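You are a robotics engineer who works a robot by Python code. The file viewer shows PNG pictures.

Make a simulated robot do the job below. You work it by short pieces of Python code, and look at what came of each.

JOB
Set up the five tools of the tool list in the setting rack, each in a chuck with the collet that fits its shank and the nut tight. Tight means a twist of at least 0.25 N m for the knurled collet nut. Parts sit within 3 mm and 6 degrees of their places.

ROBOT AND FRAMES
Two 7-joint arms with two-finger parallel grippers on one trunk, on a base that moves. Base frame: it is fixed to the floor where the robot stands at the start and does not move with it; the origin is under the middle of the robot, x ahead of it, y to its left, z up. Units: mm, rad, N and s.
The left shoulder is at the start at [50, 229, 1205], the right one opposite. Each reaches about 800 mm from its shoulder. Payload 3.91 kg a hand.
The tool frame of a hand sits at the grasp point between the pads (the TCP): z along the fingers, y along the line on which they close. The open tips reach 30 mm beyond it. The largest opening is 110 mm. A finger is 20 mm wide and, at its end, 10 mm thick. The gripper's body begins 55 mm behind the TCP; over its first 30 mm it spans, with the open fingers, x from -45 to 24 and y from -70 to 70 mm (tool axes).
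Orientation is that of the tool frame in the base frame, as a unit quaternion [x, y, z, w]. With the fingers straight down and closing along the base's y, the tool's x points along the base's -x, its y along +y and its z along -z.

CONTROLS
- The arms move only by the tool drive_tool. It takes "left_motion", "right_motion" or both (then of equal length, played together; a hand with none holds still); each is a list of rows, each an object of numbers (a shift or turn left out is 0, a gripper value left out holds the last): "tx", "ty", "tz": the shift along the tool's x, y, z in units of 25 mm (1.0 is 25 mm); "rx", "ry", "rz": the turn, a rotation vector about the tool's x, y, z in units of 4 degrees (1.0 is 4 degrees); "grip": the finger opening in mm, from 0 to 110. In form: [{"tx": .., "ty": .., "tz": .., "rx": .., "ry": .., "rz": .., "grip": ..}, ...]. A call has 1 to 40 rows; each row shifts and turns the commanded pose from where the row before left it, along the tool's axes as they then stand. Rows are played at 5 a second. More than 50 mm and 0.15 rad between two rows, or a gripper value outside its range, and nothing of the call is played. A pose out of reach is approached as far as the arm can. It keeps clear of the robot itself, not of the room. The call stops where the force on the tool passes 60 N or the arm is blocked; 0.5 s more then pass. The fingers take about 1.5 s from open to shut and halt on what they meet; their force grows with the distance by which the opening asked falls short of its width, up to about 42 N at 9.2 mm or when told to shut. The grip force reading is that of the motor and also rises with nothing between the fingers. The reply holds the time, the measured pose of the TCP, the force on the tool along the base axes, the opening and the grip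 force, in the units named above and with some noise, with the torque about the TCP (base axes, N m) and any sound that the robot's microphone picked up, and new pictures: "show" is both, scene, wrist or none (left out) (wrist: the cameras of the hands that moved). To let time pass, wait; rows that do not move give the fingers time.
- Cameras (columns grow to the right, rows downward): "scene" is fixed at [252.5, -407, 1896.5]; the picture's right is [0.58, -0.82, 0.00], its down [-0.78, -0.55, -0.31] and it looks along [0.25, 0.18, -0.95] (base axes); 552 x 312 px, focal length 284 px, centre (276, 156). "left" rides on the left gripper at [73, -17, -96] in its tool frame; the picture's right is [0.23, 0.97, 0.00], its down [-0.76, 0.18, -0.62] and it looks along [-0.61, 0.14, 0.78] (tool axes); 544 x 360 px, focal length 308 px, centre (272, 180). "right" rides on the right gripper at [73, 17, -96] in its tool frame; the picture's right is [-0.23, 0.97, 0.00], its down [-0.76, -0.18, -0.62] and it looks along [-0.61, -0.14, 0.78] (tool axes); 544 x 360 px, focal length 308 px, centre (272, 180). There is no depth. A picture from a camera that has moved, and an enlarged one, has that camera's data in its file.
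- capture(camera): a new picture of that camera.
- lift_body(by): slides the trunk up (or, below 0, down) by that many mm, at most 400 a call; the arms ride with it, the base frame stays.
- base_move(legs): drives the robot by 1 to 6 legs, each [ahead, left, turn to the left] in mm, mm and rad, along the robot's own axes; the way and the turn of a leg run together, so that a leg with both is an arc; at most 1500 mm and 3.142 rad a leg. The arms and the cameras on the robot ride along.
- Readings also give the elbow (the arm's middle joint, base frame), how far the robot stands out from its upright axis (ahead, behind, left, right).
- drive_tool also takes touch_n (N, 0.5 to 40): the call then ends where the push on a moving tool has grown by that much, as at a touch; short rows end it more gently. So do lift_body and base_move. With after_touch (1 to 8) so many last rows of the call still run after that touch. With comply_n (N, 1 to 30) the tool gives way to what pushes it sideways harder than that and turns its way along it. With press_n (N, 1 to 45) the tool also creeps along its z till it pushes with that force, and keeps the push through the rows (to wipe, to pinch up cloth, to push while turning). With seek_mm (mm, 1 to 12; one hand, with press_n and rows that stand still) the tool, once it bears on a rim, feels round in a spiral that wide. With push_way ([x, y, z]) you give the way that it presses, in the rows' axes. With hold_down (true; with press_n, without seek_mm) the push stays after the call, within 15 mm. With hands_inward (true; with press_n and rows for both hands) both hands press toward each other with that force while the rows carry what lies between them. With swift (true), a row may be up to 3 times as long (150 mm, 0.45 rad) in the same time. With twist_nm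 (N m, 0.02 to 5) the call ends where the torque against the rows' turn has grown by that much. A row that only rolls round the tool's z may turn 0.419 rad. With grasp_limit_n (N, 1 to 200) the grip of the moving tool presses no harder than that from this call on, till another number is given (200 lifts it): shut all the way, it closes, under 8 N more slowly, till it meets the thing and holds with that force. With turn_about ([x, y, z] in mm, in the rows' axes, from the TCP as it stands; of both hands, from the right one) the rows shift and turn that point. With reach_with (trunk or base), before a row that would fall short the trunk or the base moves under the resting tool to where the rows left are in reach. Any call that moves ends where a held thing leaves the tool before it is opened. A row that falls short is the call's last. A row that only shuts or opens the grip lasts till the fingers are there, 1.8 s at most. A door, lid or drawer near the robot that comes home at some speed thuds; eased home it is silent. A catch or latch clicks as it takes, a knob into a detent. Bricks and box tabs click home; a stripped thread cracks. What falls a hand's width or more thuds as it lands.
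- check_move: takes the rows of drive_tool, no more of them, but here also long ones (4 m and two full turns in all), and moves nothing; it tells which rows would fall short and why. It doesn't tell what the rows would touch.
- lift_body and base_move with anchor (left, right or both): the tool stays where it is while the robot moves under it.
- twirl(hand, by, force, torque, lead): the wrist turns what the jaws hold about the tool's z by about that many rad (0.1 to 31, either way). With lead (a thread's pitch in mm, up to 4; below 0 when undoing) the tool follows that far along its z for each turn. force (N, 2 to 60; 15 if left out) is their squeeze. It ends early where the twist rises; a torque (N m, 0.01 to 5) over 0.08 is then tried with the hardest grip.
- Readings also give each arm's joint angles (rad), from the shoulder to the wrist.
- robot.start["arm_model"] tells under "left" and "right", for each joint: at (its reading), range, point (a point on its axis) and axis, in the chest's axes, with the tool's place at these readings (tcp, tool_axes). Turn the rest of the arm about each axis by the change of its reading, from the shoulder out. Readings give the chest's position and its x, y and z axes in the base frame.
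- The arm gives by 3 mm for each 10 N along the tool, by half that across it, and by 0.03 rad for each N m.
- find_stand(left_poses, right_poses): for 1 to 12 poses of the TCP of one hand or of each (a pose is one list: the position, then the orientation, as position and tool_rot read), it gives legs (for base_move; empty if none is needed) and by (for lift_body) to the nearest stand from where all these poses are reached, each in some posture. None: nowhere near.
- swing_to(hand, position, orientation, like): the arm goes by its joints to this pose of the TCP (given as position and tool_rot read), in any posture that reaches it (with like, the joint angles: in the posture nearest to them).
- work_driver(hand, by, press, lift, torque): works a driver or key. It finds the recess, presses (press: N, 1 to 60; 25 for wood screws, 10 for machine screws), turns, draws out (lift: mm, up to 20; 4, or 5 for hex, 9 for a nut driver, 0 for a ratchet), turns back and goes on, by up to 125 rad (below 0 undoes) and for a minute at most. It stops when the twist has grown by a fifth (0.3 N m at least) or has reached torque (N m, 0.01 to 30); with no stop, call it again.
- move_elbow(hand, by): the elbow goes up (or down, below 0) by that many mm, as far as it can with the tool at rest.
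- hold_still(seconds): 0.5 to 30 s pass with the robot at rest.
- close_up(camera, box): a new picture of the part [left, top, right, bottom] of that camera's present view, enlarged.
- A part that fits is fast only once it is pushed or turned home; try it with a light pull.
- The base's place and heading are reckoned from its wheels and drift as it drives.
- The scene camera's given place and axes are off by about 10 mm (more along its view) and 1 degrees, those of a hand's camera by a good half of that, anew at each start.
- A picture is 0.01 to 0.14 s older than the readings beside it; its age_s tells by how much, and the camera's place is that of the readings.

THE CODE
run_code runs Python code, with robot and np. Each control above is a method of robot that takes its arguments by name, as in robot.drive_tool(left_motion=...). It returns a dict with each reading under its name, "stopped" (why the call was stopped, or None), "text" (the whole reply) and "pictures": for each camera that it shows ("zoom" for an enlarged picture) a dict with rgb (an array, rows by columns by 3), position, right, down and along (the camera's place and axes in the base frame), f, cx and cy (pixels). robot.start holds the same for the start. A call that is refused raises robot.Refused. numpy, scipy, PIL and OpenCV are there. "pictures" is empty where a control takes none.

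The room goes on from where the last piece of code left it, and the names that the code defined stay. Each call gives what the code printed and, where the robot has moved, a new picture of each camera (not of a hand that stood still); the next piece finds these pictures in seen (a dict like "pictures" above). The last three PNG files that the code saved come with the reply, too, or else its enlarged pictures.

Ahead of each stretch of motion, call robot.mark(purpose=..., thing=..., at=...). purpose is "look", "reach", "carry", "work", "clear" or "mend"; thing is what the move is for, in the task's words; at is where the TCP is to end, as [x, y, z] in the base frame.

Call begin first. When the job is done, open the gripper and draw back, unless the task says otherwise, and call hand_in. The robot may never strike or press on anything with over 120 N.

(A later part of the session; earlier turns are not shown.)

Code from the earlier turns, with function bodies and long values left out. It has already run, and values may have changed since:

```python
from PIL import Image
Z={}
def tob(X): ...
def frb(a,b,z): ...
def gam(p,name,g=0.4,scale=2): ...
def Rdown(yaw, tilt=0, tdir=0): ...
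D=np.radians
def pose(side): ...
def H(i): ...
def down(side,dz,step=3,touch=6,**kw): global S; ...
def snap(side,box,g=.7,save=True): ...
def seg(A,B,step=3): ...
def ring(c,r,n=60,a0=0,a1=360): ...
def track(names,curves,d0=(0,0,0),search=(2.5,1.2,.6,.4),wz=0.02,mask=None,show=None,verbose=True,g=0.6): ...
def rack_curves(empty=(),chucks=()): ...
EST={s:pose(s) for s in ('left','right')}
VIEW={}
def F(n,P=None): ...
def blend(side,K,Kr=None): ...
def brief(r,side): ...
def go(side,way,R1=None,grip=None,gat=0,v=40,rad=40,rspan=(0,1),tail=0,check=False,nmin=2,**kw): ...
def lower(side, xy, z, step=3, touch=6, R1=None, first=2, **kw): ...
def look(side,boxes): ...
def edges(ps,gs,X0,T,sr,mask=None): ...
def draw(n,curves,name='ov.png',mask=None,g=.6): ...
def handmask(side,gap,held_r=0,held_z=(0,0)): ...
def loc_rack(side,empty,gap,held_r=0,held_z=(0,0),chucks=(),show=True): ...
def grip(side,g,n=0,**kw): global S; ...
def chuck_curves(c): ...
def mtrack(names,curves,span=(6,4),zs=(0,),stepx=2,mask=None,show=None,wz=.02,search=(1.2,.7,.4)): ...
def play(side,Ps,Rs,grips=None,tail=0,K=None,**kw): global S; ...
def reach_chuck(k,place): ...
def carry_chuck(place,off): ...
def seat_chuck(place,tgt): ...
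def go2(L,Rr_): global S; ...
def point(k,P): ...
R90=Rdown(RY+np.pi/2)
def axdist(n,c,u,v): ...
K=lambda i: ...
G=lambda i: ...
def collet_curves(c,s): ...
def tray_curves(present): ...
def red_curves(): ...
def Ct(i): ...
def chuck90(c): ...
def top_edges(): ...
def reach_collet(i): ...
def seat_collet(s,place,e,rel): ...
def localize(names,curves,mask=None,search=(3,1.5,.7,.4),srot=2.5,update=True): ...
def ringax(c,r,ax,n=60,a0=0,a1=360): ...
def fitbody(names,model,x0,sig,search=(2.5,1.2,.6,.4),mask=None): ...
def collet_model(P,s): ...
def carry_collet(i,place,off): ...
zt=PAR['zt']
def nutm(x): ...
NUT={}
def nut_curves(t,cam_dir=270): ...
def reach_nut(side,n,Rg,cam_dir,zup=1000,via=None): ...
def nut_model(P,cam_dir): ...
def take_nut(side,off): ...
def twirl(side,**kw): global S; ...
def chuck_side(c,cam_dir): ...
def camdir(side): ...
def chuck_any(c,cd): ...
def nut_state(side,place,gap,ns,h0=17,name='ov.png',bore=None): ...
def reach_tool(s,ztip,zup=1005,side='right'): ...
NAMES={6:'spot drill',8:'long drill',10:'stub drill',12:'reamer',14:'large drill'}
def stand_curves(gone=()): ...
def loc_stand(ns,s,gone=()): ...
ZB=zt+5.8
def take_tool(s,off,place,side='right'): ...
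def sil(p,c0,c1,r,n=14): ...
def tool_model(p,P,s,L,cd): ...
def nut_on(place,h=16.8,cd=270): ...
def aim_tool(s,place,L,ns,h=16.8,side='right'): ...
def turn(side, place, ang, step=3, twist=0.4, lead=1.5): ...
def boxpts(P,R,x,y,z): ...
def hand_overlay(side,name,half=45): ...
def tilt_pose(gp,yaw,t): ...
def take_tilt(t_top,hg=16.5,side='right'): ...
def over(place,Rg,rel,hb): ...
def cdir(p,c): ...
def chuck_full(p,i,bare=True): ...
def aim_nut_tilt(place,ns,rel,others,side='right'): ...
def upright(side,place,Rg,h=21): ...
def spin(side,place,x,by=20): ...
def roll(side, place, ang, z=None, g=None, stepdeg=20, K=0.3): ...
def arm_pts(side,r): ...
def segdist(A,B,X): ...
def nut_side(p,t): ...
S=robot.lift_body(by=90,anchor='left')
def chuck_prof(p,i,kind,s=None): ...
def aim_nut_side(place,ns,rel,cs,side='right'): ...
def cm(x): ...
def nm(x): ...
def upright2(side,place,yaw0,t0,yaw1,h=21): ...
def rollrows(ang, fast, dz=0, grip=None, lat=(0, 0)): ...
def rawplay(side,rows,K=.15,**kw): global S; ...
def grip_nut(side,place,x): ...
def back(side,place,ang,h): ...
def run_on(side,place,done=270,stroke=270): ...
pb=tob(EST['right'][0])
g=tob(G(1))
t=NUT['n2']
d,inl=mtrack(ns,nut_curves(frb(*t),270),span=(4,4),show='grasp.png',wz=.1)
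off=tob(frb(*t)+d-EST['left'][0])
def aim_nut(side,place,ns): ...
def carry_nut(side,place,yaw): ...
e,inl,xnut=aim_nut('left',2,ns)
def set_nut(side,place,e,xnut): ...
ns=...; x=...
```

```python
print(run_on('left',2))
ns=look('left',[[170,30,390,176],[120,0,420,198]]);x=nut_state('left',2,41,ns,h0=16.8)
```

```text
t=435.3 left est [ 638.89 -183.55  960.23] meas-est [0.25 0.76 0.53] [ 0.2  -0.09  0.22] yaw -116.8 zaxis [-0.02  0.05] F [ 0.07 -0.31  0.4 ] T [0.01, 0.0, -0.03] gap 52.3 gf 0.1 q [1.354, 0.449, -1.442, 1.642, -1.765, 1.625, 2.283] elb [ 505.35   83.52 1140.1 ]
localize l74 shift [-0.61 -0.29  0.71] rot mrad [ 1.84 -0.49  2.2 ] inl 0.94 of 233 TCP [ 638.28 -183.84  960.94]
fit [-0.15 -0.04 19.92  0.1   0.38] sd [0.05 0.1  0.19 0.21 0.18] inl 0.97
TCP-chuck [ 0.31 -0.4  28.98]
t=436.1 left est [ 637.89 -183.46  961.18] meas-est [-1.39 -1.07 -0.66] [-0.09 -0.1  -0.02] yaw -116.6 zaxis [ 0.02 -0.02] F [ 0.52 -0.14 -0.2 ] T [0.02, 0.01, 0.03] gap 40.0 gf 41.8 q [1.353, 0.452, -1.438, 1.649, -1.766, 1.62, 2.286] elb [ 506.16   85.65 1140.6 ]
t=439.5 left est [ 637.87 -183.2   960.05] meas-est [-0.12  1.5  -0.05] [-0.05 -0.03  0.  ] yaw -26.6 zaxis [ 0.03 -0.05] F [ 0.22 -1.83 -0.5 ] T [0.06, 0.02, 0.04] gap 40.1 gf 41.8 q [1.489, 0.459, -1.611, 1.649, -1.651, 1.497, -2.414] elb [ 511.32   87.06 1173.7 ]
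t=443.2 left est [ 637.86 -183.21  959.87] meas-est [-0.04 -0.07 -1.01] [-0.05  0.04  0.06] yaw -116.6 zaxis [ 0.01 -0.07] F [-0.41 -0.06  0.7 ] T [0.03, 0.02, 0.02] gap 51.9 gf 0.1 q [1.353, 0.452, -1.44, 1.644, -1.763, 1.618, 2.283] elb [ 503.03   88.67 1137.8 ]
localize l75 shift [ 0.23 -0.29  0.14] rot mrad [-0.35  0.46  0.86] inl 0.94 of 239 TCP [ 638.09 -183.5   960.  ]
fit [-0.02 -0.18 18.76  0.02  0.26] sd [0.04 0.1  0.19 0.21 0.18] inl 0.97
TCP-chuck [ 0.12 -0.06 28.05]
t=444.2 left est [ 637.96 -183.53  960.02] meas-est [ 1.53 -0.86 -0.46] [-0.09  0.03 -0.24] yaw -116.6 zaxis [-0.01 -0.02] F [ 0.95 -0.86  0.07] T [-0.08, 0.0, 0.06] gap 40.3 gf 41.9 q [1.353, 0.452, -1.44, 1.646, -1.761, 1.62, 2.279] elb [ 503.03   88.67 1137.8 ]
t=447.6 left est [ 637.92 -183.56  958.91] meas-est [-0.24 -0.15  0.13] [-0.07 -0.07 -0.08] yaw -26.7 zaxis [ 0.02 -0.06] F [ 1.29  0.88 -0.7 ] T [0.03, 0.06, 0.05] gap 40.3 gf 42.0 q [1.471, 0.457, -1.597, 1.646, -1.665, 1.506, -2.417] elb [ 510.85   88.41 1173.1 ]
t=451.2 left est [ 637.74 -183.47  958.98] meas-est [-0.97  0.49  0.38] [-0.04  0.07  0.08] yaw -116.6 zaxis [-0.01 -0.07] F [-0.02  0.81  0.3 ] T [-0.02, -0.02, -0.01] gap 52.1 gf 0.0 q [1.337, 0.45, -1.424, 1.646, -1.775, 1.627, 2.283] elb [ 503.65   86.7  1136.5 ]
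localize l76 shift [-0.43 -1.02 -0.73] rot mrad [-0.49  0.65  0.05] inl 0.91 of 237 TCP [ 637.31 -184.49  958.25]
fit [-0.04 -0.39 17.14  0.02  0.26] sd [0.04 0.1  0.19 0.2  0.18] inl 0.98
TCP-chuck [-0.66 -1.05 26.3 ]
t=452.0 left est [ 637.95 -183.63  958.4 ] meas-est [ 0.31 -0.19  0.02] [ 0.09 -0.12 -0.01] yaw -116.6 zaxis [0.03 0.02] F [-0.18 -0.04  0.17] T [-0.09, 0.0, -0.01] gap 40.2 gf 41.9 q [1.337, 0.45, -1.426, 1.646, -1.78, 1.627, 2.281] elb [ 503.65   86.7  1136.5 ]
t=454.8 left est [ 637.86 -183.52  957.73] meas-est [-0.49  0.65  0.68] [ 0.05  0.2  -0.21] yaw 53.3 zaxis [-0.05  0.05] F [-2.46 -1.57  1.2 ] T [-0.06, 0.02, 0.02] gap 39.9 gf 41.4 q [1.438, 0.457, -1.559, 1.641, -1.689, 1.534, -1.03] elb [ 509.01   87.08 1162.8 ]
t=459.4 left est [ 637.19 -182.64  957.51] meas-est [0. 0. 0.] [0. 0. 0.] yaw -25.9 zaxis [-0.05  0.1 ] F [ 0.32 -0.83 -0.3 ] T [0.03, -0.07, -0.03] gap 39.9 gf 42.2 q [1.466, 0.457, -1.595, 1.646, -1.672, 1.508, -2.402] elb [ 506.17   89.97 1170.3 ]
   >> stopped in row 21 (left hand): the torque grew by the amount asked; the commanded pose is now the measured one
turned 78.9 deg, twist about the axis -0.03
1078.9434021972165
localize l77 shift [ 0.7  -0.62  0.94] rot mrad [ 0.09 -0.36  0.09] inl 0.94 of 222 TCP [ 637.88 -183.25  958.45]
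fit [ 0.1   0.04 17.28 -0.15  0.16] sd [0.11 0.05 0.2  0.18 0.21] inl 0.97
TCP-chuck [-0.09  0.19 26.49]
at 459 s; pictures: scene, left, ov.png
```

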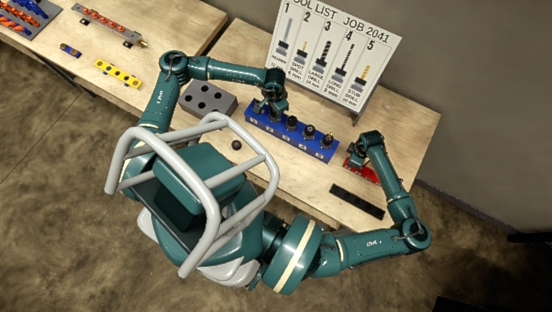

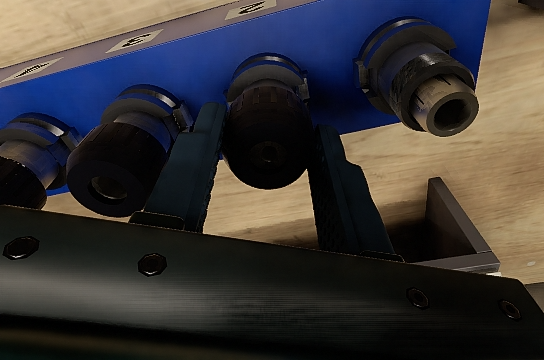

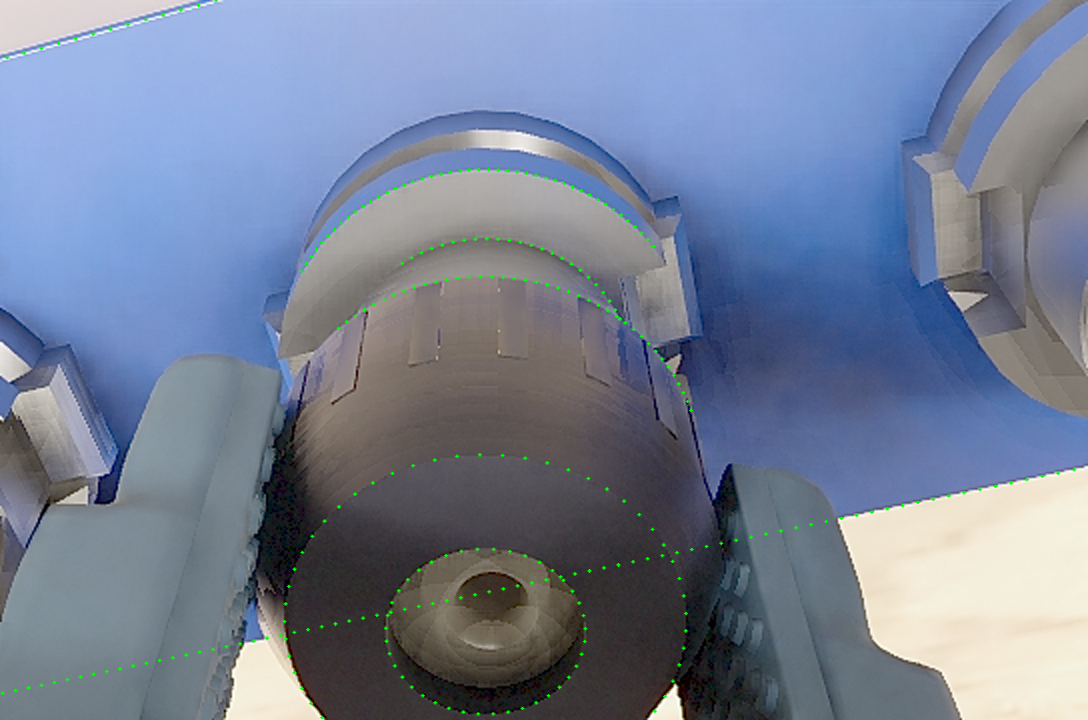

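```python
NUT['n1']=np.array([482.6,-92.9,zt+25.8]);t=NUT['n1'];pb=tob(EST['left'][0])
robot.mark(purpose='clear',thing='collet nut',at=list(frb(pb[0],pb[1],1000)))
grip('left',58)
robot.mark(purpose='reach',thing='collet nut',at=list(frb(t[0],t[1],zt+37)))
go('left',[(pb[0],pb[1],1005),(t[0],t[1],1005),(t[0],t[1],zt+37.5)],R90,grip=60,v=40,rad=[20,70],rspan=(.05,.9),tail=1)
ns=look('left',[[150,50,400,215]])
d,inl=mtrack(ns,nut_curves(frb(*t),270),span=(4,4),show='grasp.png',wz=.1)
off=tob(frb(*t)+d-EST['left'][0]);print('nut-TCP',off)
if inl>.8:
    take_nut('left',off);ns=carry_nut('left',1,250)
    e,inl,xnut=aim_nut('left',1,ns)
```

```text
t=460.0 left est [ 637.88 -183.25  958.45] meas-est [ 0.11 -0.39 -0.45] [-0.04 -0.12  0.4 ] yaw -25.9 zaxis [-0.03  0.1 ] F [ 0.01 -0.44  0.25] T [-0.03, 0.02, -0.03] gap 57.9 gf 0.0 q [1.464, 0.457, -1.595, 1.646, -1.672, 1.508, -2.393] elb [ 506.17   89.97 1170.3 ]
t=464.5 left est [481.89 -93.29 837.35] meas-est [-0.58 -0.32 -0.59] [0.1  0.08 0.21] yaw 90.8 zaxis [-0.05  0.07] F [ 0.32  0.17 -0.6 ] T [0.01, 0.01, 0.0] gap 59.9 gf 0.1 q [1.124, 0.857, -1.733, 2.176, -2.107, 1.349, -0.147] elb [ 419.82  189.79 1103.2 ]
track [ 0.23 -0.32  0.16] sd [0.03 0.06 0.11] inl 0.99 of 140
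nut-TCP [  0.94   0.07 -10.82]
t=465.6 left est [482.83 -93.22 836.04] meas-est [-0.95 -0.68 -0.1 ] [0.06 0.09 0.14] yaw 90.8 zaxis [-0.07  0.09] F [0.01 0.06 0.6 ] T [0.02, -0.03, -0.02] gap 40.0 gf 41.5 q [1.121, 0.853, -1.733, 2.173, -2.108, 1.349, -0.147] elb [ 418.88  187.37 1102.5 ]
t=472.0 left est [ 636.68 -108.21  994.53] meas-est [-0.4   0.2  -0.38] [-0.12 -0.08  0.22] yaw -109.9 zaxis [ 0.05 -0.08] F [-0.52  0.85 -2.6 ] T [0.02, -0.02, -0.04] gap 40.0 gf 41.6 q [1.405, 0.67, -1.4, 1.758, -1.688, 1.656, 2.3] elb [ 477.52  143.49 1158.8 ]
track [-0.51  0.08 -0.05] sd [0.04 0.06 0.15] inl 0.99 of 83
localize l79 shift [0.1  0.08 0.21] rot mrad [-1.04 -1.1   2.13] inl 0.98 of 308 TCP [ 637.29 -108.22  994.8 ]
track [ 0.19 -0.08 -0.  ] sd [0.04 0.03 0.01] inl 0.92 of 83
fit [-0.23 -0.53 -9.59  0.16  0.1 ] sd [0.04 0.16 0.31 0.2  0.19] inl 0.95
nut->chuck [  0.34   0.24 -53.25]
at 472 s; pictures: scene, left, grasp.png, ov.png
```

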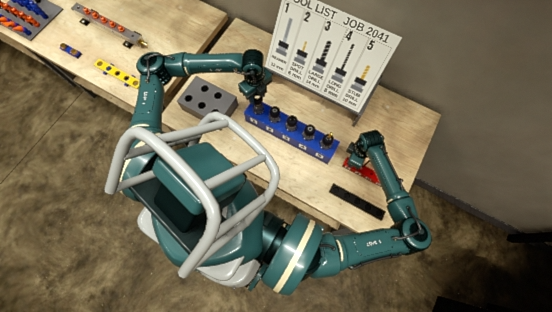

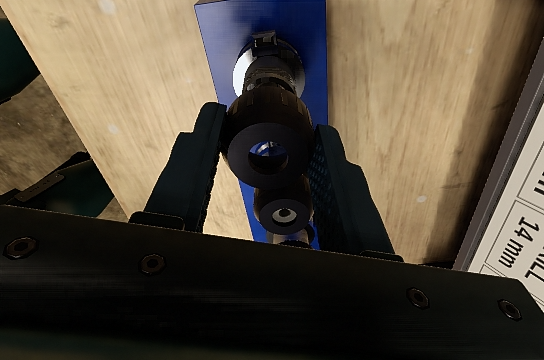

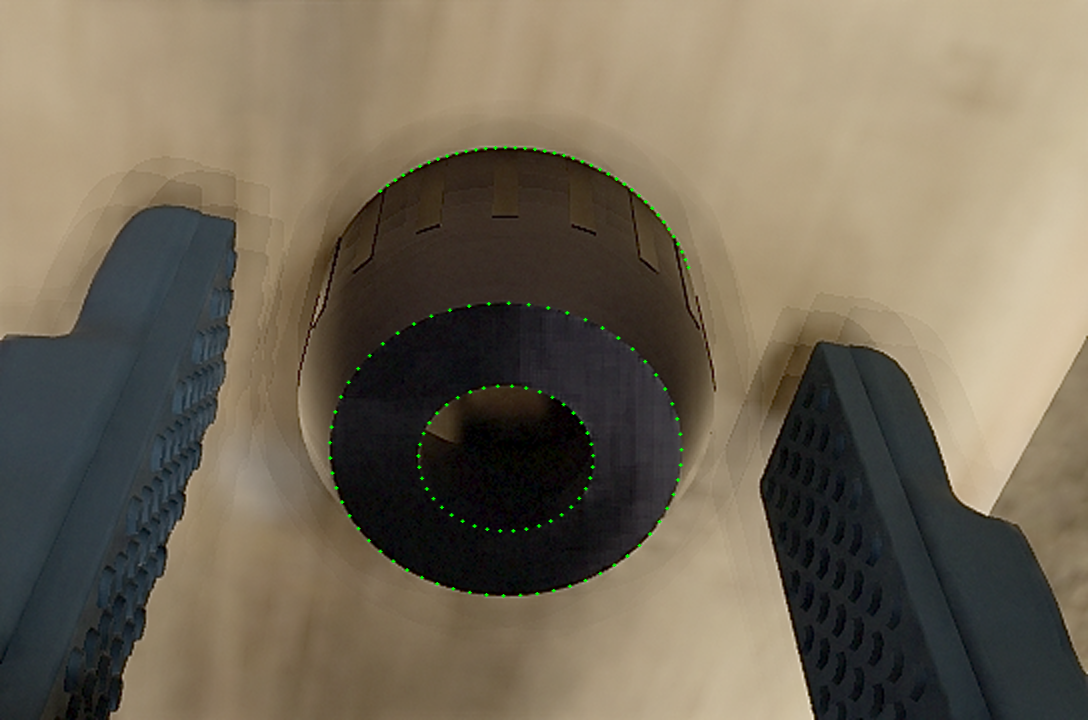

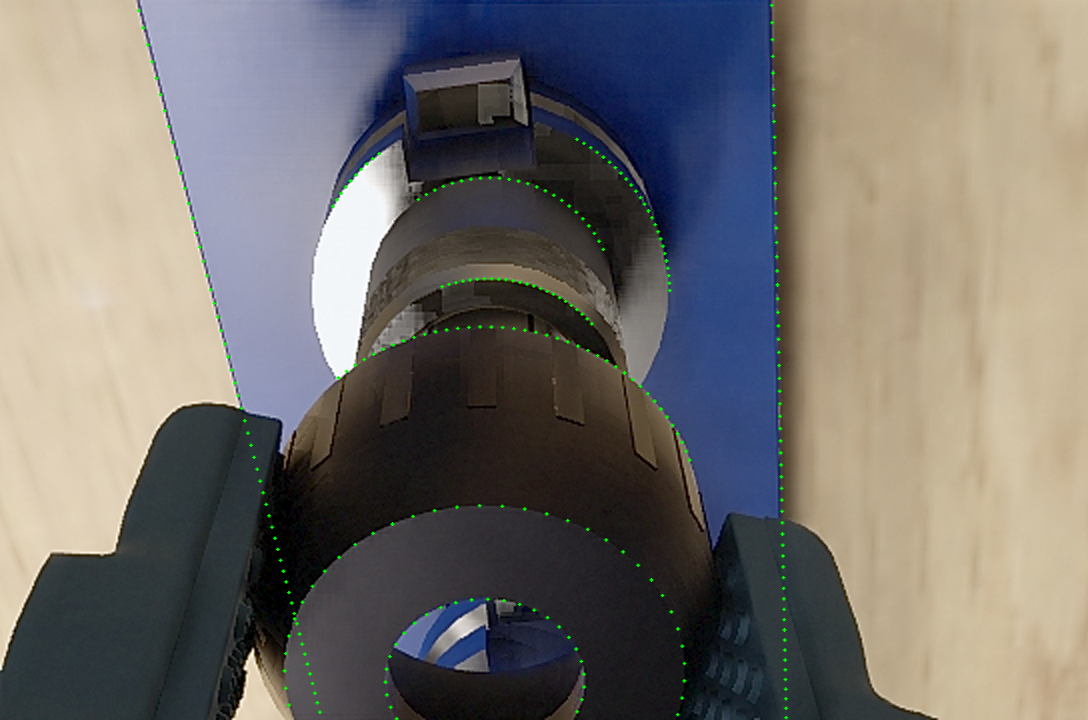

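```python
x=set_nut('left',1,e,xnut)
if abs(x[2]-21)<1:
    robot.mark(purpose='work',thing='collet nut',at=list(EST['left'][0]))
    rawplay('left',rollrows(270,15,dz=1.2),twist_nm=0.15)
    if not S['stopped']:
        print(run_on('left',1))
    ns=look('left',[[170,30,390,176],[120,0,420,198]]);x=nut_state('left',1,41,ns,h0=16.8)
```

```text
t=475.0 left est [ 638.87 -108.6   967.58] meas-est [0. 0. 0.] [0. 0. 0.] yaw -109.8 zaxis [ 0.15 -0.23] F [-0.08  0.21  1.2 ] T [0.0, 0.02, 0.01] gap 40.0 gf 42.2 q [1.36, 0.67, -1.424, 1.744, -1.731, 1.609, 2.286] elb [ 471.54  146.08 1151.2 ]
   >> stopped in row 12 (left hand): the force on the tool changed by as much as was asked; the commanded pose now lies on the row's line, as far along as the tool got
localize l80 shift [0.75 0.63 0.38] rot mrad [-0.58 -0.88 -0.68] inl 0.93 of 259 TCP [ 638.37 -107.35  967.96]
fit [ 0.91  0.38 26.09 -0.21  0.1 ] sd [0.04 0.11 0.2  0.21 0.17] inl 0.97
TCP-chuck [ 1.2   1.11 36.01]
at 475 s; pictures: scene, left, ov.png
```

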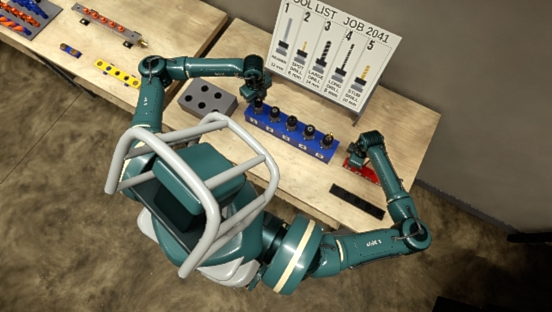

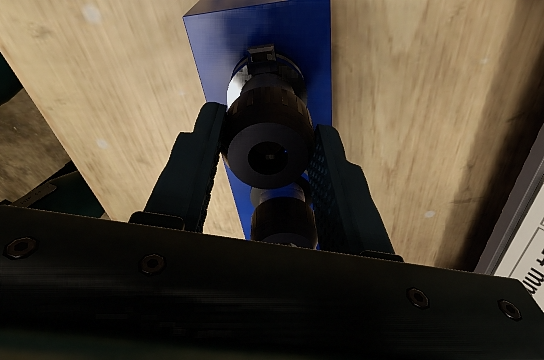

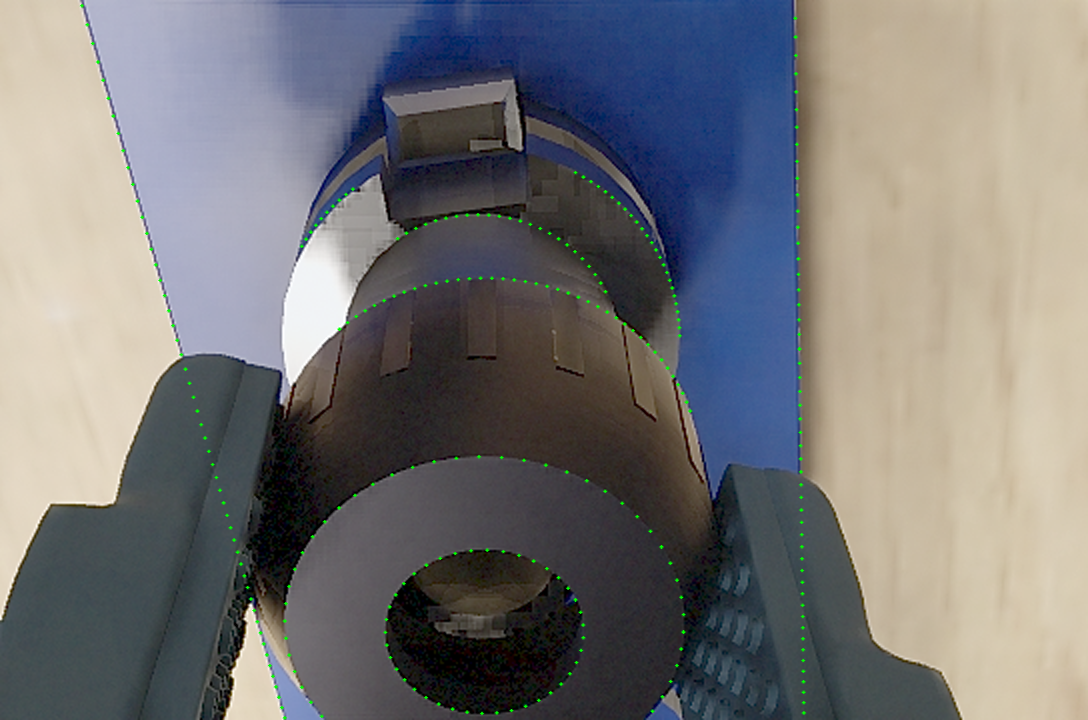

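```python
P,R=EST['left']
robot.mark(purpose='carry',thing='collet nut',at=list(P-[0,0,5]))
Ps=[P+frb(-.85,-.5,0.4)]+[P+frb(-.85,-.5,-1.5*i) for i in range(1,7)]
play('left',Ps,[R]*len(Ps),touch_n=5)
ns=look('left',[[170,30,390,176],[120,0,420,198]]);x=nut_state('left',1,41,ns,h0=EST['left'][0][2]-9.6-Ct(1)[2])
if abs(x[2]-21)<1:
    robot.mark(purpose='work',thing='collet nut',at=list(EST['left'][0]))
    rawplay('left',rollrows(270,15,dz=1.2),twist_nm=0.15)
    if not S['stopped']:
        print(run_on('left',1))
    ns=look('left',[[170,30,390,176],[120,0,420,198]]);x=nut_state('left',1,41,ns,h0=16.8)
```

```text
t=477.1 left est [ 636.05 -107.98  961.75] meas-est [0. 0. 0.] [0. 0. 0.] yaw -109.8 zaxis [ 0.05 -0.2 ] F [0.62 0.14 0.9 ] T [-0.01, 0.05, -0.03] gap 40.0 gf 41.5 q [1.349, 0.668, -1.428, 1.745, -1.74, 1.6, 2.288] elb [ 475.72  145.67 1146.8 ]
   >> stopped in row 7 (left hand): the force on the tool changed by as much as was asked; the commanded pose now lies on the row's line, as far along as the tool got
localize l81 shift [ 1.28 -0.15  0.79] rot mrad [0.   0.26 0.19] inl 0.96 of 256 TCP [ 637.33 -108.13  962.54]
fit [-0.1  -0.23 20.96  0.01  0.25] sd [0.04 0.11 0.19 0.21 0.17] inl 0.97
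TCP-chuck [ 0.17  0.33 30.58]
t=481.2 left est [ 637.06 -108.09  961.44] meas-est [-1.58  0.24  0.54] [ 0.23 -0.01 -0.13] yaw -19.8 zaxis [ 0.04 -0.09] F [-1.59  1.26 -0.2 ] T [-0.01, -0.02, 0.03] gap 40.0 gf 41.8 q [1.456, 0.672, -1.578, 1.744, -1.676, 1.51, -2.412] elb [ 477.34  147.93 1171.7 ]
t=484.8 left est [ 637.01 -107.99  961.3 ] meas-est [-0.24  0.56 -0.78] [-0.06 -0.14  0.27] yaw -109.7 zaxis [ 0.1  -0.13] F [-0.1   1.01 -0.8 ] T [-0.01, -0.01, -0.01] gap 52.0 gf 0.0 q [1.33, 0.667, -1.415, 1.744, -1.758, 1.602, 2.29] elb [ 470.81  142.73 1143.3 ]
localize l82 shift [ 0.58 -0.53 -0.17] rot mrad [-0.46 -1.37  1.59] inl 0.93 of 264 TCP [ 637.59 -108.52  961.12]
fit [ 0.18 -0.1  20.01  0.11  0.24] sd [0.04 0.11 0.19 0.21 0.17] inl 0.96
TCP-chuck [ 0.43 -0.06 29.17]
t=485.6 left est [ 637.25 -108.51  961.27] meas-est [-0.57  1.21 -0.43] [ 0.1  -0.   -0.22] yaw -109.7 zaxis [0.   0.03] F [ 1.17 -0.5   0.11] T [0.07, 0.03, 0.03] gap 40.1 gf 42.1 q [1.332, 0.663, -1.419, 1.742, -1.758, 1.609, 2.285] elb [ 472.18  145.42 1144.9 ]
t=489.0 left est [ 637.27 -108.34  959.93] meas-est [ 0.07  0.94 -1.18] [-0.04  0.08 -0.14] yaw -19.7 zaxis [-0.03  0.01] F [0.78 0.83 0.1 ] T [-0.08, -0.05, 0.03] gap 40.1 gf 42.2 q [1.485, 0.672, -1.604, 1.744, -1.649, 1.497, -2.412] elb [ 478.93  147.67 1173.  ]
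t=492.6 left est [ 637.1  -108.27  959.83] meas-est [-0.95  0.4  -0.56] [-0.05 -0.14 -0.03] yaw -109.8 zaxis [ 0.02 -0.01] F [0.51 0.05 0.  ] T [0.01, 0.01, 0.03] gap 51.9 gf 0.1 q [1.344, 0.667, -1.428, 1.745, -1.747, 1.6, 2.29] elb [ 477.39  145.31 1144.9 ]
localize l83 shift [ 0.13 -0.62 -0.05] rot mrad [-0.37 -1.31 -0.99] inl 0.93 of 261 TCP [ 637.23 -108.89  959.78]
fit [ 0.16 -0.06 18.85  0.18  0.22] sd [0.04 0.11 0.19 0.22 0.17] inl 0.98
TCP-chuck [ 0.06 -0.43 27.82]
t=493.5 left est [ 637.25 -108.49  960.11] meas-est [-0.41  0.6  -0.07] [0.17 0.3  0.13] yaw -109.8 zaxis [-0.07  0.05] F [1.65 0.25 0.19] T [0.12, -0.12, 0.0] gap 40.0 gf 42.0 q [1.346, 0.663, -1.429, 1.737, -1.742, 1.607, 2.288] elb [ 473.2  142.5 1146.7]
t=496.8 left est [ 637.11 -108.31  958.8 ] meas-est [-0.79  1.   -1.02] [-0.14 -0.04 -0.01] yaw -19.8 zaxis [-0.06 -0.01] F [ 1.05 -2.61 -0.1 ] T [-0.17, 0.09, 0.06] gap 40.0 gf 42.2 q [1.443, 0.674, -1.58, 1.744, -1.682, 1.499, -2.412] elb [ 475.72  145.67 1172.7 ]
t=500.4 left est [ 636.94 -108.51  958.85] meas-est [-0.96 -1.16  0.27] [ 0.05 -0.08  0.15] yaw -109.7 zaxis [-0.02  0.01] F [ 0.27 -0.33 -0.6 ] T [0.0, 0.04, 0.0] gap 52.0 gf 0.1 q [1.283, 0.66, -1.367, 1.742, -1.791, 1.632, 2.279] elb [ 468.02  144.01 1135.1 ]
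localize l84 shift [-0.14  0.41  0.11] rot mrad [ 0.53 -0.71  0.64] inl 0.96 of 267 TCP [ 636.8  -108.11  958.96]
fit [ 0.07 -0.1  17.67  0.1   0.21] sd [0.04 0.11 0.2  0.2  0.17] inl 0.95
TCP-chuck [-0.37  0.35 27.  ]
t=501.5 left est [ 637.2  -108.51  958.93] meas-est [-0.78  0.4  -0.11] [ 0.05 -0.15  0.07] yaw -109.7 zaxis [0.04 0.01] F [2.4  0.65 0.32] T [0.03, -0.01, 0.02] gap 40.3 gf 42.4 q [1.285, 0.66, -1.367, 1.742, -1.792, 1.632, 2.283] elb [ 470.22  145.91 1134.5 ]
t=504.3 left est [ 637.06 -108.31  957.96] meas-est [-0.8   1.12 -0.98] [-0.01  0.09 -0.1 ] yaw 60.3 zaxis [0.   0.01] F [-0.14 -2.5   0.  ] T [-0.14, -0.11, 0.03] gap 40.3 gf 42.1 q [1.395, 0.668, -1.517, 1.738, -1.714, 1.539, -1.023] elb [ 474.48  145.29 1159.7 ]
t=509.1 left est [ 635.84 -108.16  957.23] meas-est [0. 0. 0.] [0. 0. 0.] yaw -22.0 zaxis [-0.07 -0.15] F [0.37 0.67 0.3 ] T [-0.06, -0.02, -0.05] gap 40.3 gf 42.0 q [1.449, 0.672, -1.58, 1.742, -1.679, 1.503, -2.452] elb [ 475.7   147.58 1172.6 ]
   >> stopped in row 22 (left hand): the torque grew by the amount asked; the commanded pose is now the measured one
turned 82.2 deg, twist about the axis -0.05
1082.214252807611
localize l85 shift [0.88 0.11 2.08] rot mrad [0.01 0.03 0.01] inl 1.00 of 254 TCP [ 636.72 -108.05  959.31]
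fit [-0.11  0.15 17.99 -0.06  0.19] sd [0.11 0.04 0.2  0.18 0.22] inl 0.99
TCP-chuck [-0.44  0.4  27.35]
at 509 s; pictures: scene, left, ov.png
```

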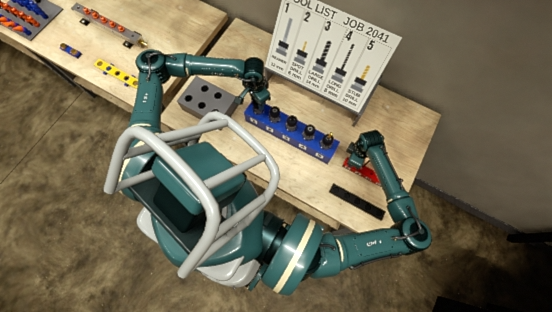

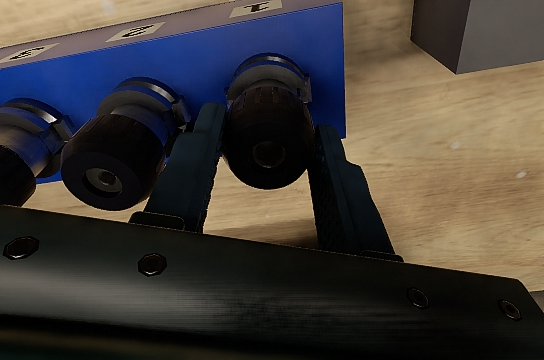

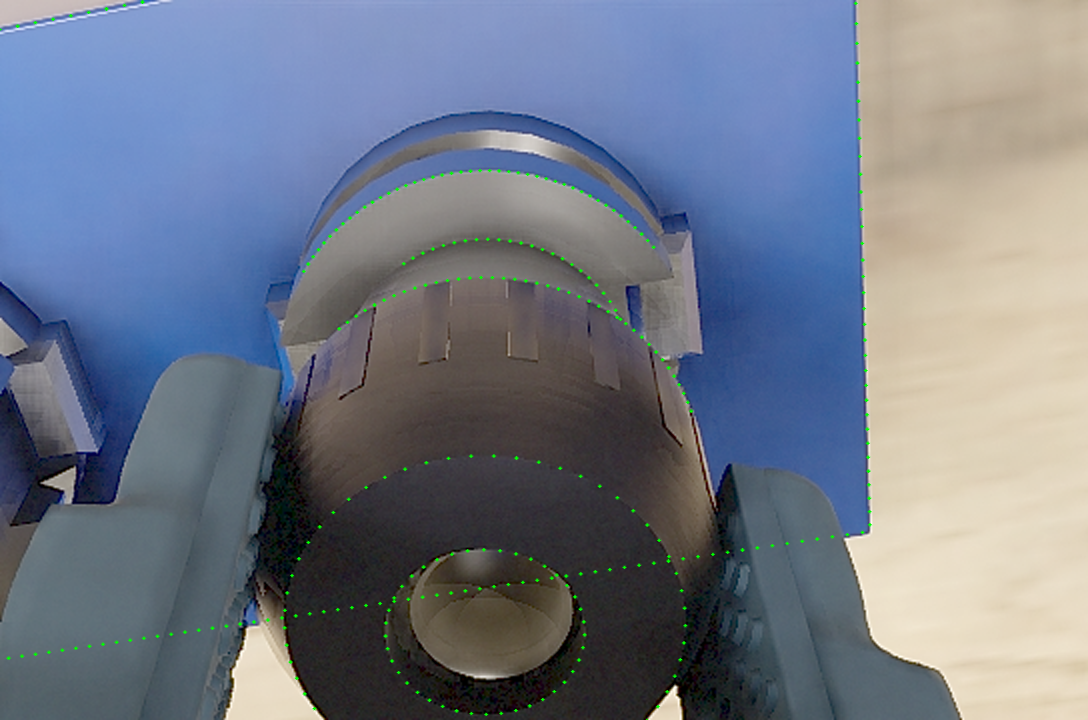

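```python
pb=tob(EST['left'][0])
robot.mark(purpose='clear',thing='collet nut',at=list(frb(530,60,1005)))
grip('left',58)
go('left',[(pb[0],pb[1],1005),(530,60,1005)],Rdown(D(-10)),v=36,rad=25)
EST['right']=pose('right')
ns=look('right',[[180,30,380,192],[130,0,430,198]])
off,inl=loc_stand(ns,6,gone=(10,))
gam(Z[ns[0]],'g1.png',.6)
```

```text
t=509.9 left est [ 636.72 -108.05  959.31] meas-est [-0.86 -0.11 -2.07] [-0.01 -0.01  0.01] yaw -22.0 zaxis [-0.08 -0.15] F [ 0.11 -0.07 -0.18] T [0.0, 0.01, 0.01] gap 58.3 gf 0.0 q [1.449, 0.672, -1.58, 1.742, -1.679, 1.503, -2.452] elb [ 475.7   147.58 1172.6 ]
t=512.1 left est [ 529.37   59.35 1004.13] meas-est [-0.51 -0.53 -0.71] [ 0.03 -0.1  -0.09] yaw -10.1 zaxis [0.07 0.01] F [ 0.58 -0.26 -0.6 ] T [0.02, -0.01, -0.03] gap 58.3 gf 0.0 q [1.471, 1.351, -1.492, 2.176, -1.604, 1.566, -2.491] elb [ 313.43  265.33 1196.4 ]
localize r86 shift [ 0.37 -0.2  -0.22] rot mrad [ 0.16  0.25 -0.7 ] inl 0.96 of 328 TCP [ 640.53 -529.03  885.82]
hole-TCP [  0.62  -0.15 -51.89]
at 512 s; pictures: scene, left, grasp.png, g1.png
```

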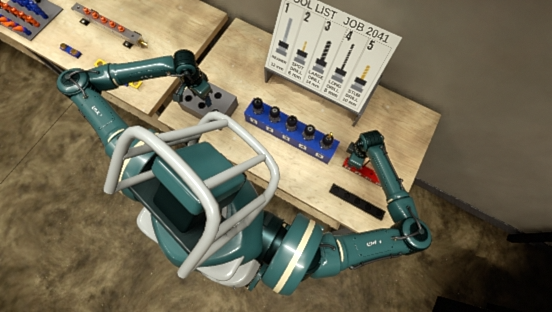

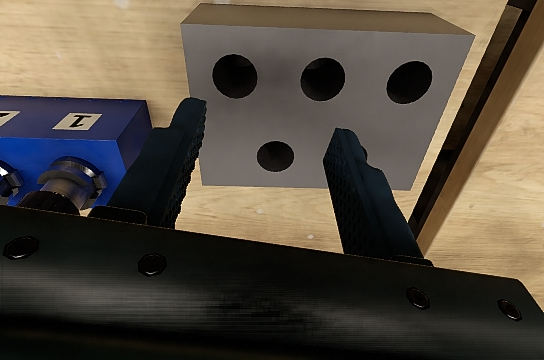

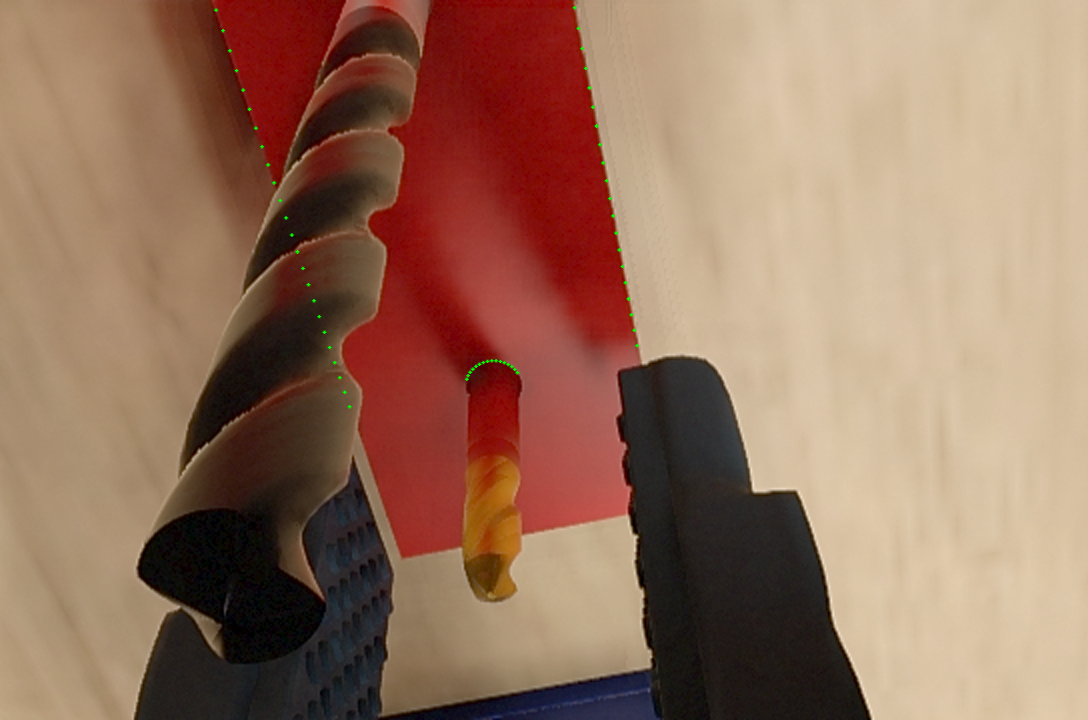

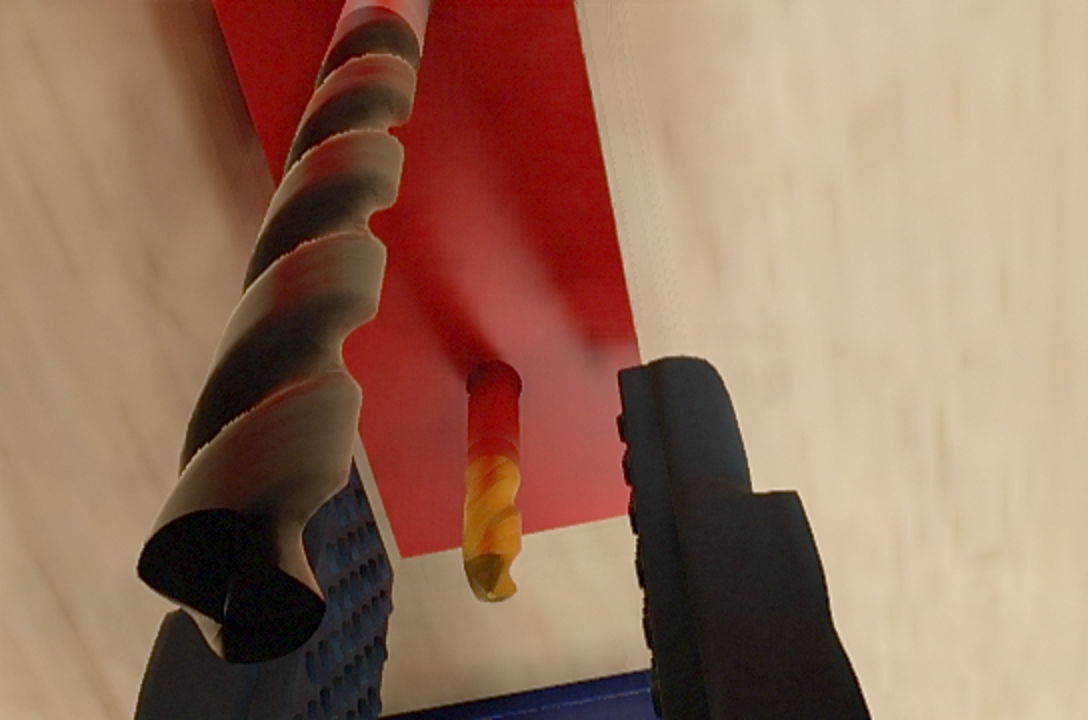

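```python
def take_tool(s,off,place,dz=0,side='right'):
    P,R=EST[side];dl=frb(off[0],off[1],dz)
    play(side,[P+dl,P+dl],[R,R],[s+8,0],K=0,tail=3)
    pb=tob(EST[side][0]);L=pb[2]-ZB;h=H(place)
    robot.mark(purpose='carry',thing=NAMES[s],at=list(frb(h[0],h[1],907.2+L)))
    return pb,L,h
pb,L,h=take_tool(6,off,2,dz=-2)
go('right',[(pb[0],pb[1],1008+L),(h[0],h[1],1008+L),(h[0],h[1],958+L)],R90,v=38,rad=[60,35],tail=1)
ns=look('right',[[215,45,325,118],[120,0,420,198]])
e,inl,xt=aim_tool(6,2,L,ns)
```

```text
t=513.6 right est [ 641.15 -529.18  883.82] meas-est [ 0.53  1.   -0.48] [-0.01 -0.01 -0.01] yaw 90.7 zaxis [-0.13 -0.02] F [ 0.37  0.1  -0.1 ] T [0.02, -0.04, 0.0] gap 4.5 gf 42.3 q [1.199, 0.904, -1.471, 1.67, 1.325, -1.403, -0.808] elb [ 417.11 -721.12 1128.  ]
t=517.6 right est [ 638.22 -182.61 1035.78] meas-est [0.2  0.68 0.28] [0.09 0.12 0.05] yaw 90.6 zaxis [-0.07  0.07] F [-0.24 -0.38 -0.7 ] T [0.02, -0.01, 0.02] gap 4.5 gf 41.7 q [1.552, -0.023, -1.473, 1.257, 1.524, -1.658, -0.307] elb [ 533.21 -463.14 1199.9 ]
track [ 0.26 -0.39 -0.28] sd [0.03 0.05 0.14] inl 0.96 of 95
localize r87 shift [ 0.26  0.13 -0.59] rot mrad [ 0.93 -0.44  0.11] inl 0.94 of 362 TCP [ 638.22 -182.08 1035.47]
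track [0.53 0.35 0.  ] sd [0.03 0.04 0.01] inl 1.00 of 50
fit [-0.16  0.03  0.67  0.13 -0.06] sd [0.06 0.2  0.48 0.24 0.67] inl 0.98
shank->bore [ 0.44 -1.04]
at 518 s; pictures: scene, right, ov.png
```

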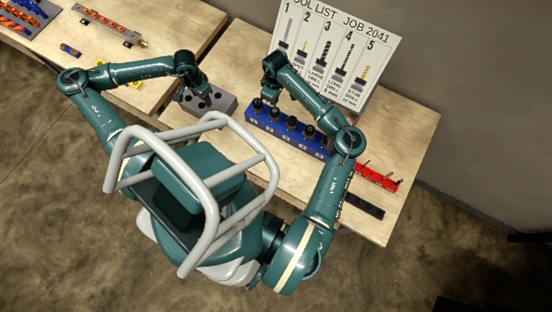

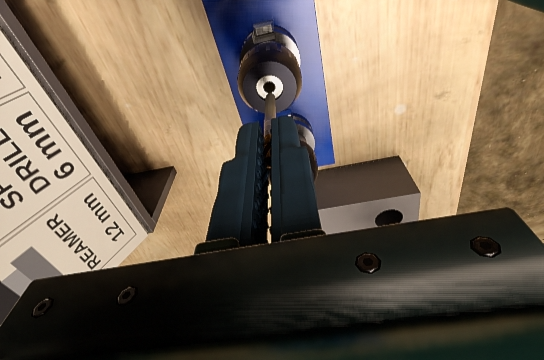

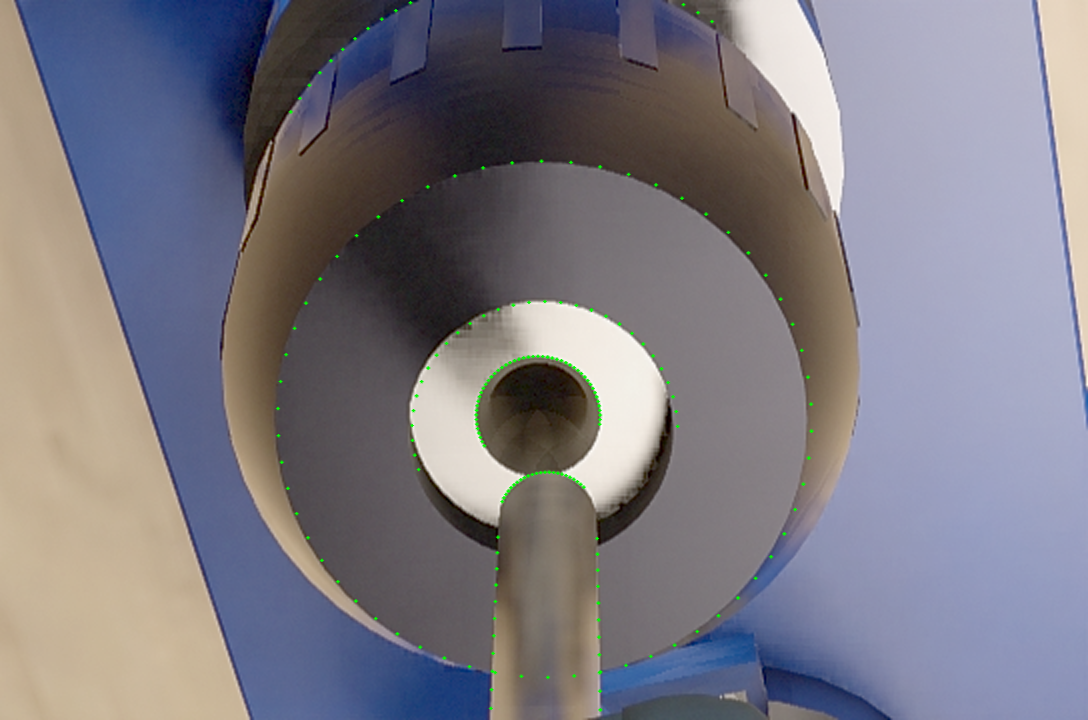

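```python
def insert_tool(s,place,L,e,side='right',touch=5):
    pb=tob(EST[side][0])
    lower(side,pb[:2]+e,902+L,step=3,touch=touch)
    ns=look(side,[[190,20,360,132],[120,0,420,198]])
    mk=handmask(side,s-1,s/2+1.5,(0,EST[side][0][2]-946))
    localize(ns,top_edges()+nut_on(place),mk,srot=1.5)
    dep=Ct(place)[2]-(EST[side][0][2]-L);print('tool bottom below chuck top',dep)
    gam(Z[ns[0]],'g1.png',.6);return dep
dep=insert_tool(6,2,L,e)
```

```text
t=522.1 right est [ 640.09 -182.81  985.33] meas-est [0. 0. 0.] [0. 0. 0.] yaw 90.8 zaxis [-0.07 -0.04] F [0.13 0.29 0.7 ] T [0.01, -0.02, 0.0] gap 4.5 gf 41.8 q [1.489, -0.017, -1.543, 1.257, 1.487, -1.574, -0.311] elb [ 529.88 -461.21 1175.2 ]
   >> stopped in row 19 (right hand): the force on the tool changed by as much as was asked; the commanded pose now lies on the row's line, as far along as the tool got
localize r88 shift [ 0.23  0.05 -0.12] rot mrad [-1.33 -0.68  0.61] inl 0.93 of 316 TCP [ 638.89 -183.07  985.21]
tool bottom below chuck top 24.181455219993495
at 522 s; pictures: scene, right, g1.png
```

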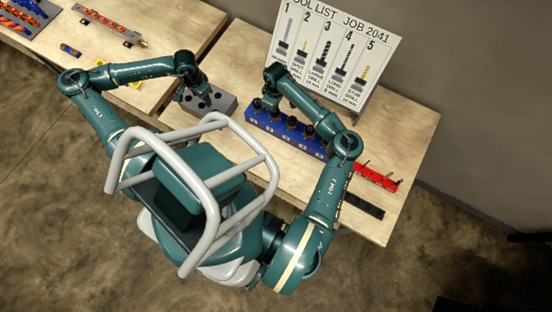

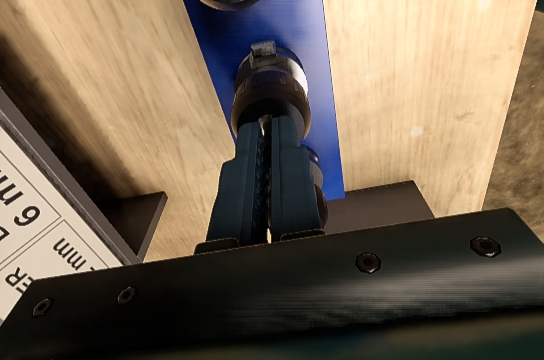

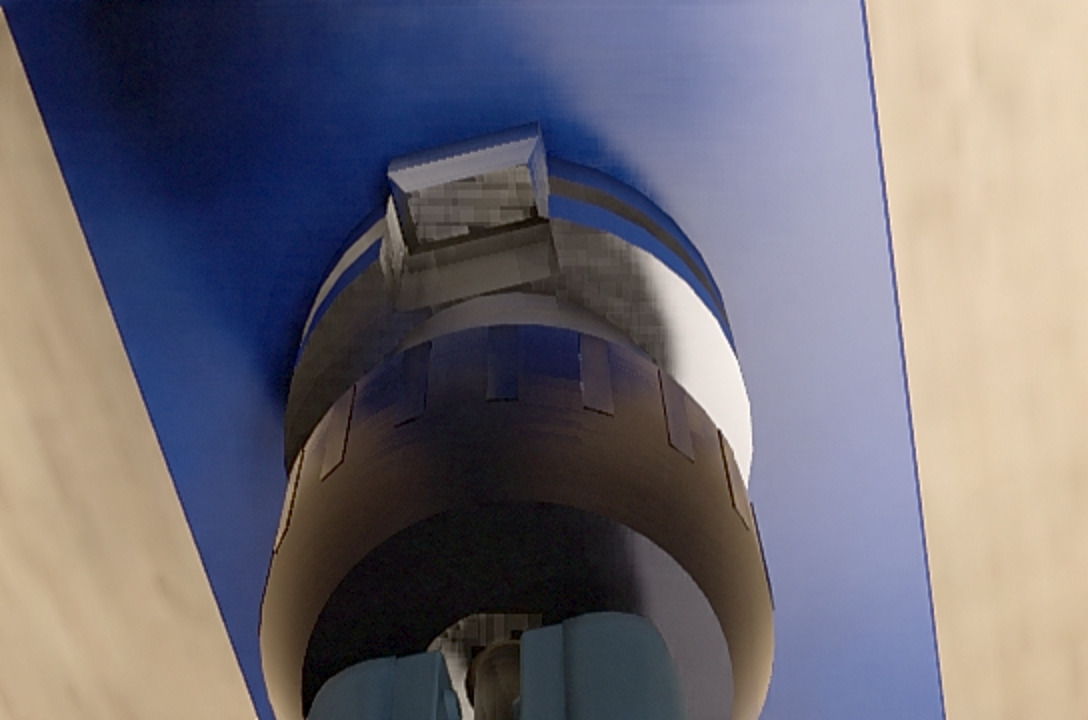

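```python
def tighten(side,place,first=66,limit=95):
    a,T_=turn(side,place,first,step=4,twist=0.6);tot=a
    while not S['stopped'] and T_<0.47 and tot<limit:
        a,T_=turn(side,place,min(limit-tot+1,max(8,(0.54-T_)/0.0066)),step=4,twist=0.5);tot+=a
    print('total',tot,'twist',T_,S['stopped']);return tot,T_
c=tob(Ct(2))
robot.mark(purpose='clear',thing='spot drill',at=list(EST['right'][0]))
grip('right',56)
robot.mark(purpose='reach',thing='collet nut',at=list(Ct(2)+[0,0,26.5]))
go('right',[(c[0],c[1],c[2]+26.5)],R90,v=12,tail=1)
ns=look('right',[[170,30,390,176],[120,0,420,198]])
x=nut_state('right',2,56,ns)
grip_nut('right',2,x)
nsA=look('right',[[170,30,390,176]])
tighten('right',2)
nsB=look('right',[[170,30,390,176]])
a=np.vstack([(255*(Z[n]['rgb'][120:300]/255.)**.5).astype(np.uint8) for n in (nsA[0],nsB[0])])
Image.fromarray(a).resize((a.shape[1]*2,a.shape[0]*2),Image.BICUBIC).save('g1.png')
```

```text
t=523.1 right est [ 638.89 -183.07  985.21] meas-est [ 1.27  0.22 -0.01] [-0.1   0.07  0.06] yaw 90.7 zaxis [-0.01  0.04] F [ 0.4  -0.17 -0.03] T [0.03, -0.01, 0.02] gap 55.5 gf 0.1 q [1.489, -0.017, -1.543, 1.257, 1.487, -1.574, -0.311] elb [ 529.88 -461.21 1175.2 ]
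t=524.4 right est [ 637.98 -183.47  958.42] meas-est [ 0.06 -0.15 -0.21] [0.02 0.14 0.04] yaw 90.6 zaxis [-0.03  0.01] F [-0.78 -0.83  0.6 ] T [0.0, 0.01, -0.01] gap 55.5 gf 0.1 q [1.443, -0.019, -1.567, 1.248, 1.45, -1.536, -0.314] elb [ 528.48 -463.18 1159.1 ]
localize r89 shift [0.39 0.11 0.28] rot mrad [0.26 0.64 0.51] inl 0.94 of 259 TCP [ 638.37 -183.35  958.7 ]
fit [ 0.39  0.14 16.74 -0.13 -0.29] sd [0.05 0.13 0.24 0.22 0.18] inl 0.95
TCP-chuck [ 0.4   0.09 26.74]
t=525.5 right est [ 638.17 -183.37  958.  ] meas-est [ 0.01 -0.24  0.21] [0.03 0.15 0.03] yaw 90.7 zaxis [-0.04  0.01] F [-0.14 -0.4   0.33] T [0.02, 0.01, 0.0] gap 40.3 gf 41.9 q [1.443, -0.019, -1.567, 1.246, 1.45, -1.536, -0.316] elb [ 533.89 -464.41 1161.1 ]
t=529.5 right est [ 638.04 -183.57  957.89] meas-est [-0.4   0.13  0.95] [-0.01  0.04  0.52] yaw 24.8 zaxis [-0.02  0.04] F [ 0.12  2.3  -0.2 ] T [-0.06, -0.03, 0.43] gap 40.3 gf 41.6 q [1.417, -0.017, -1.534, 1.251, 1.415, -1.557, 0.826] elb [ 530.48 -464.28 1157.4 ]
turned 65.4 deg, twist about the axis 0.43
t=530.8 right est [ 638.08 -183.64  957.96] meas-est [ 0.45 -0.3   0.75] [ 0.16 -0.01  0.67] yaw 8.3 zaxis [0.   0.08] F [-0.48  2.26  0.  ] T [0.0, 0.0, 0.64] gap 40.3 gf 41.7 q [1.403, -0.017, -1.515, 1.253, 1.395, -1.571, 1.108] elb [ 528.28 -464.17 1150.8 ]
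turned 16.3 deg, twist about the axis 0.64
total 81.69875381904338 twist 0.6401569311230496 None
at 531 s; pictures: scene, right, ov.png, g1.png
```

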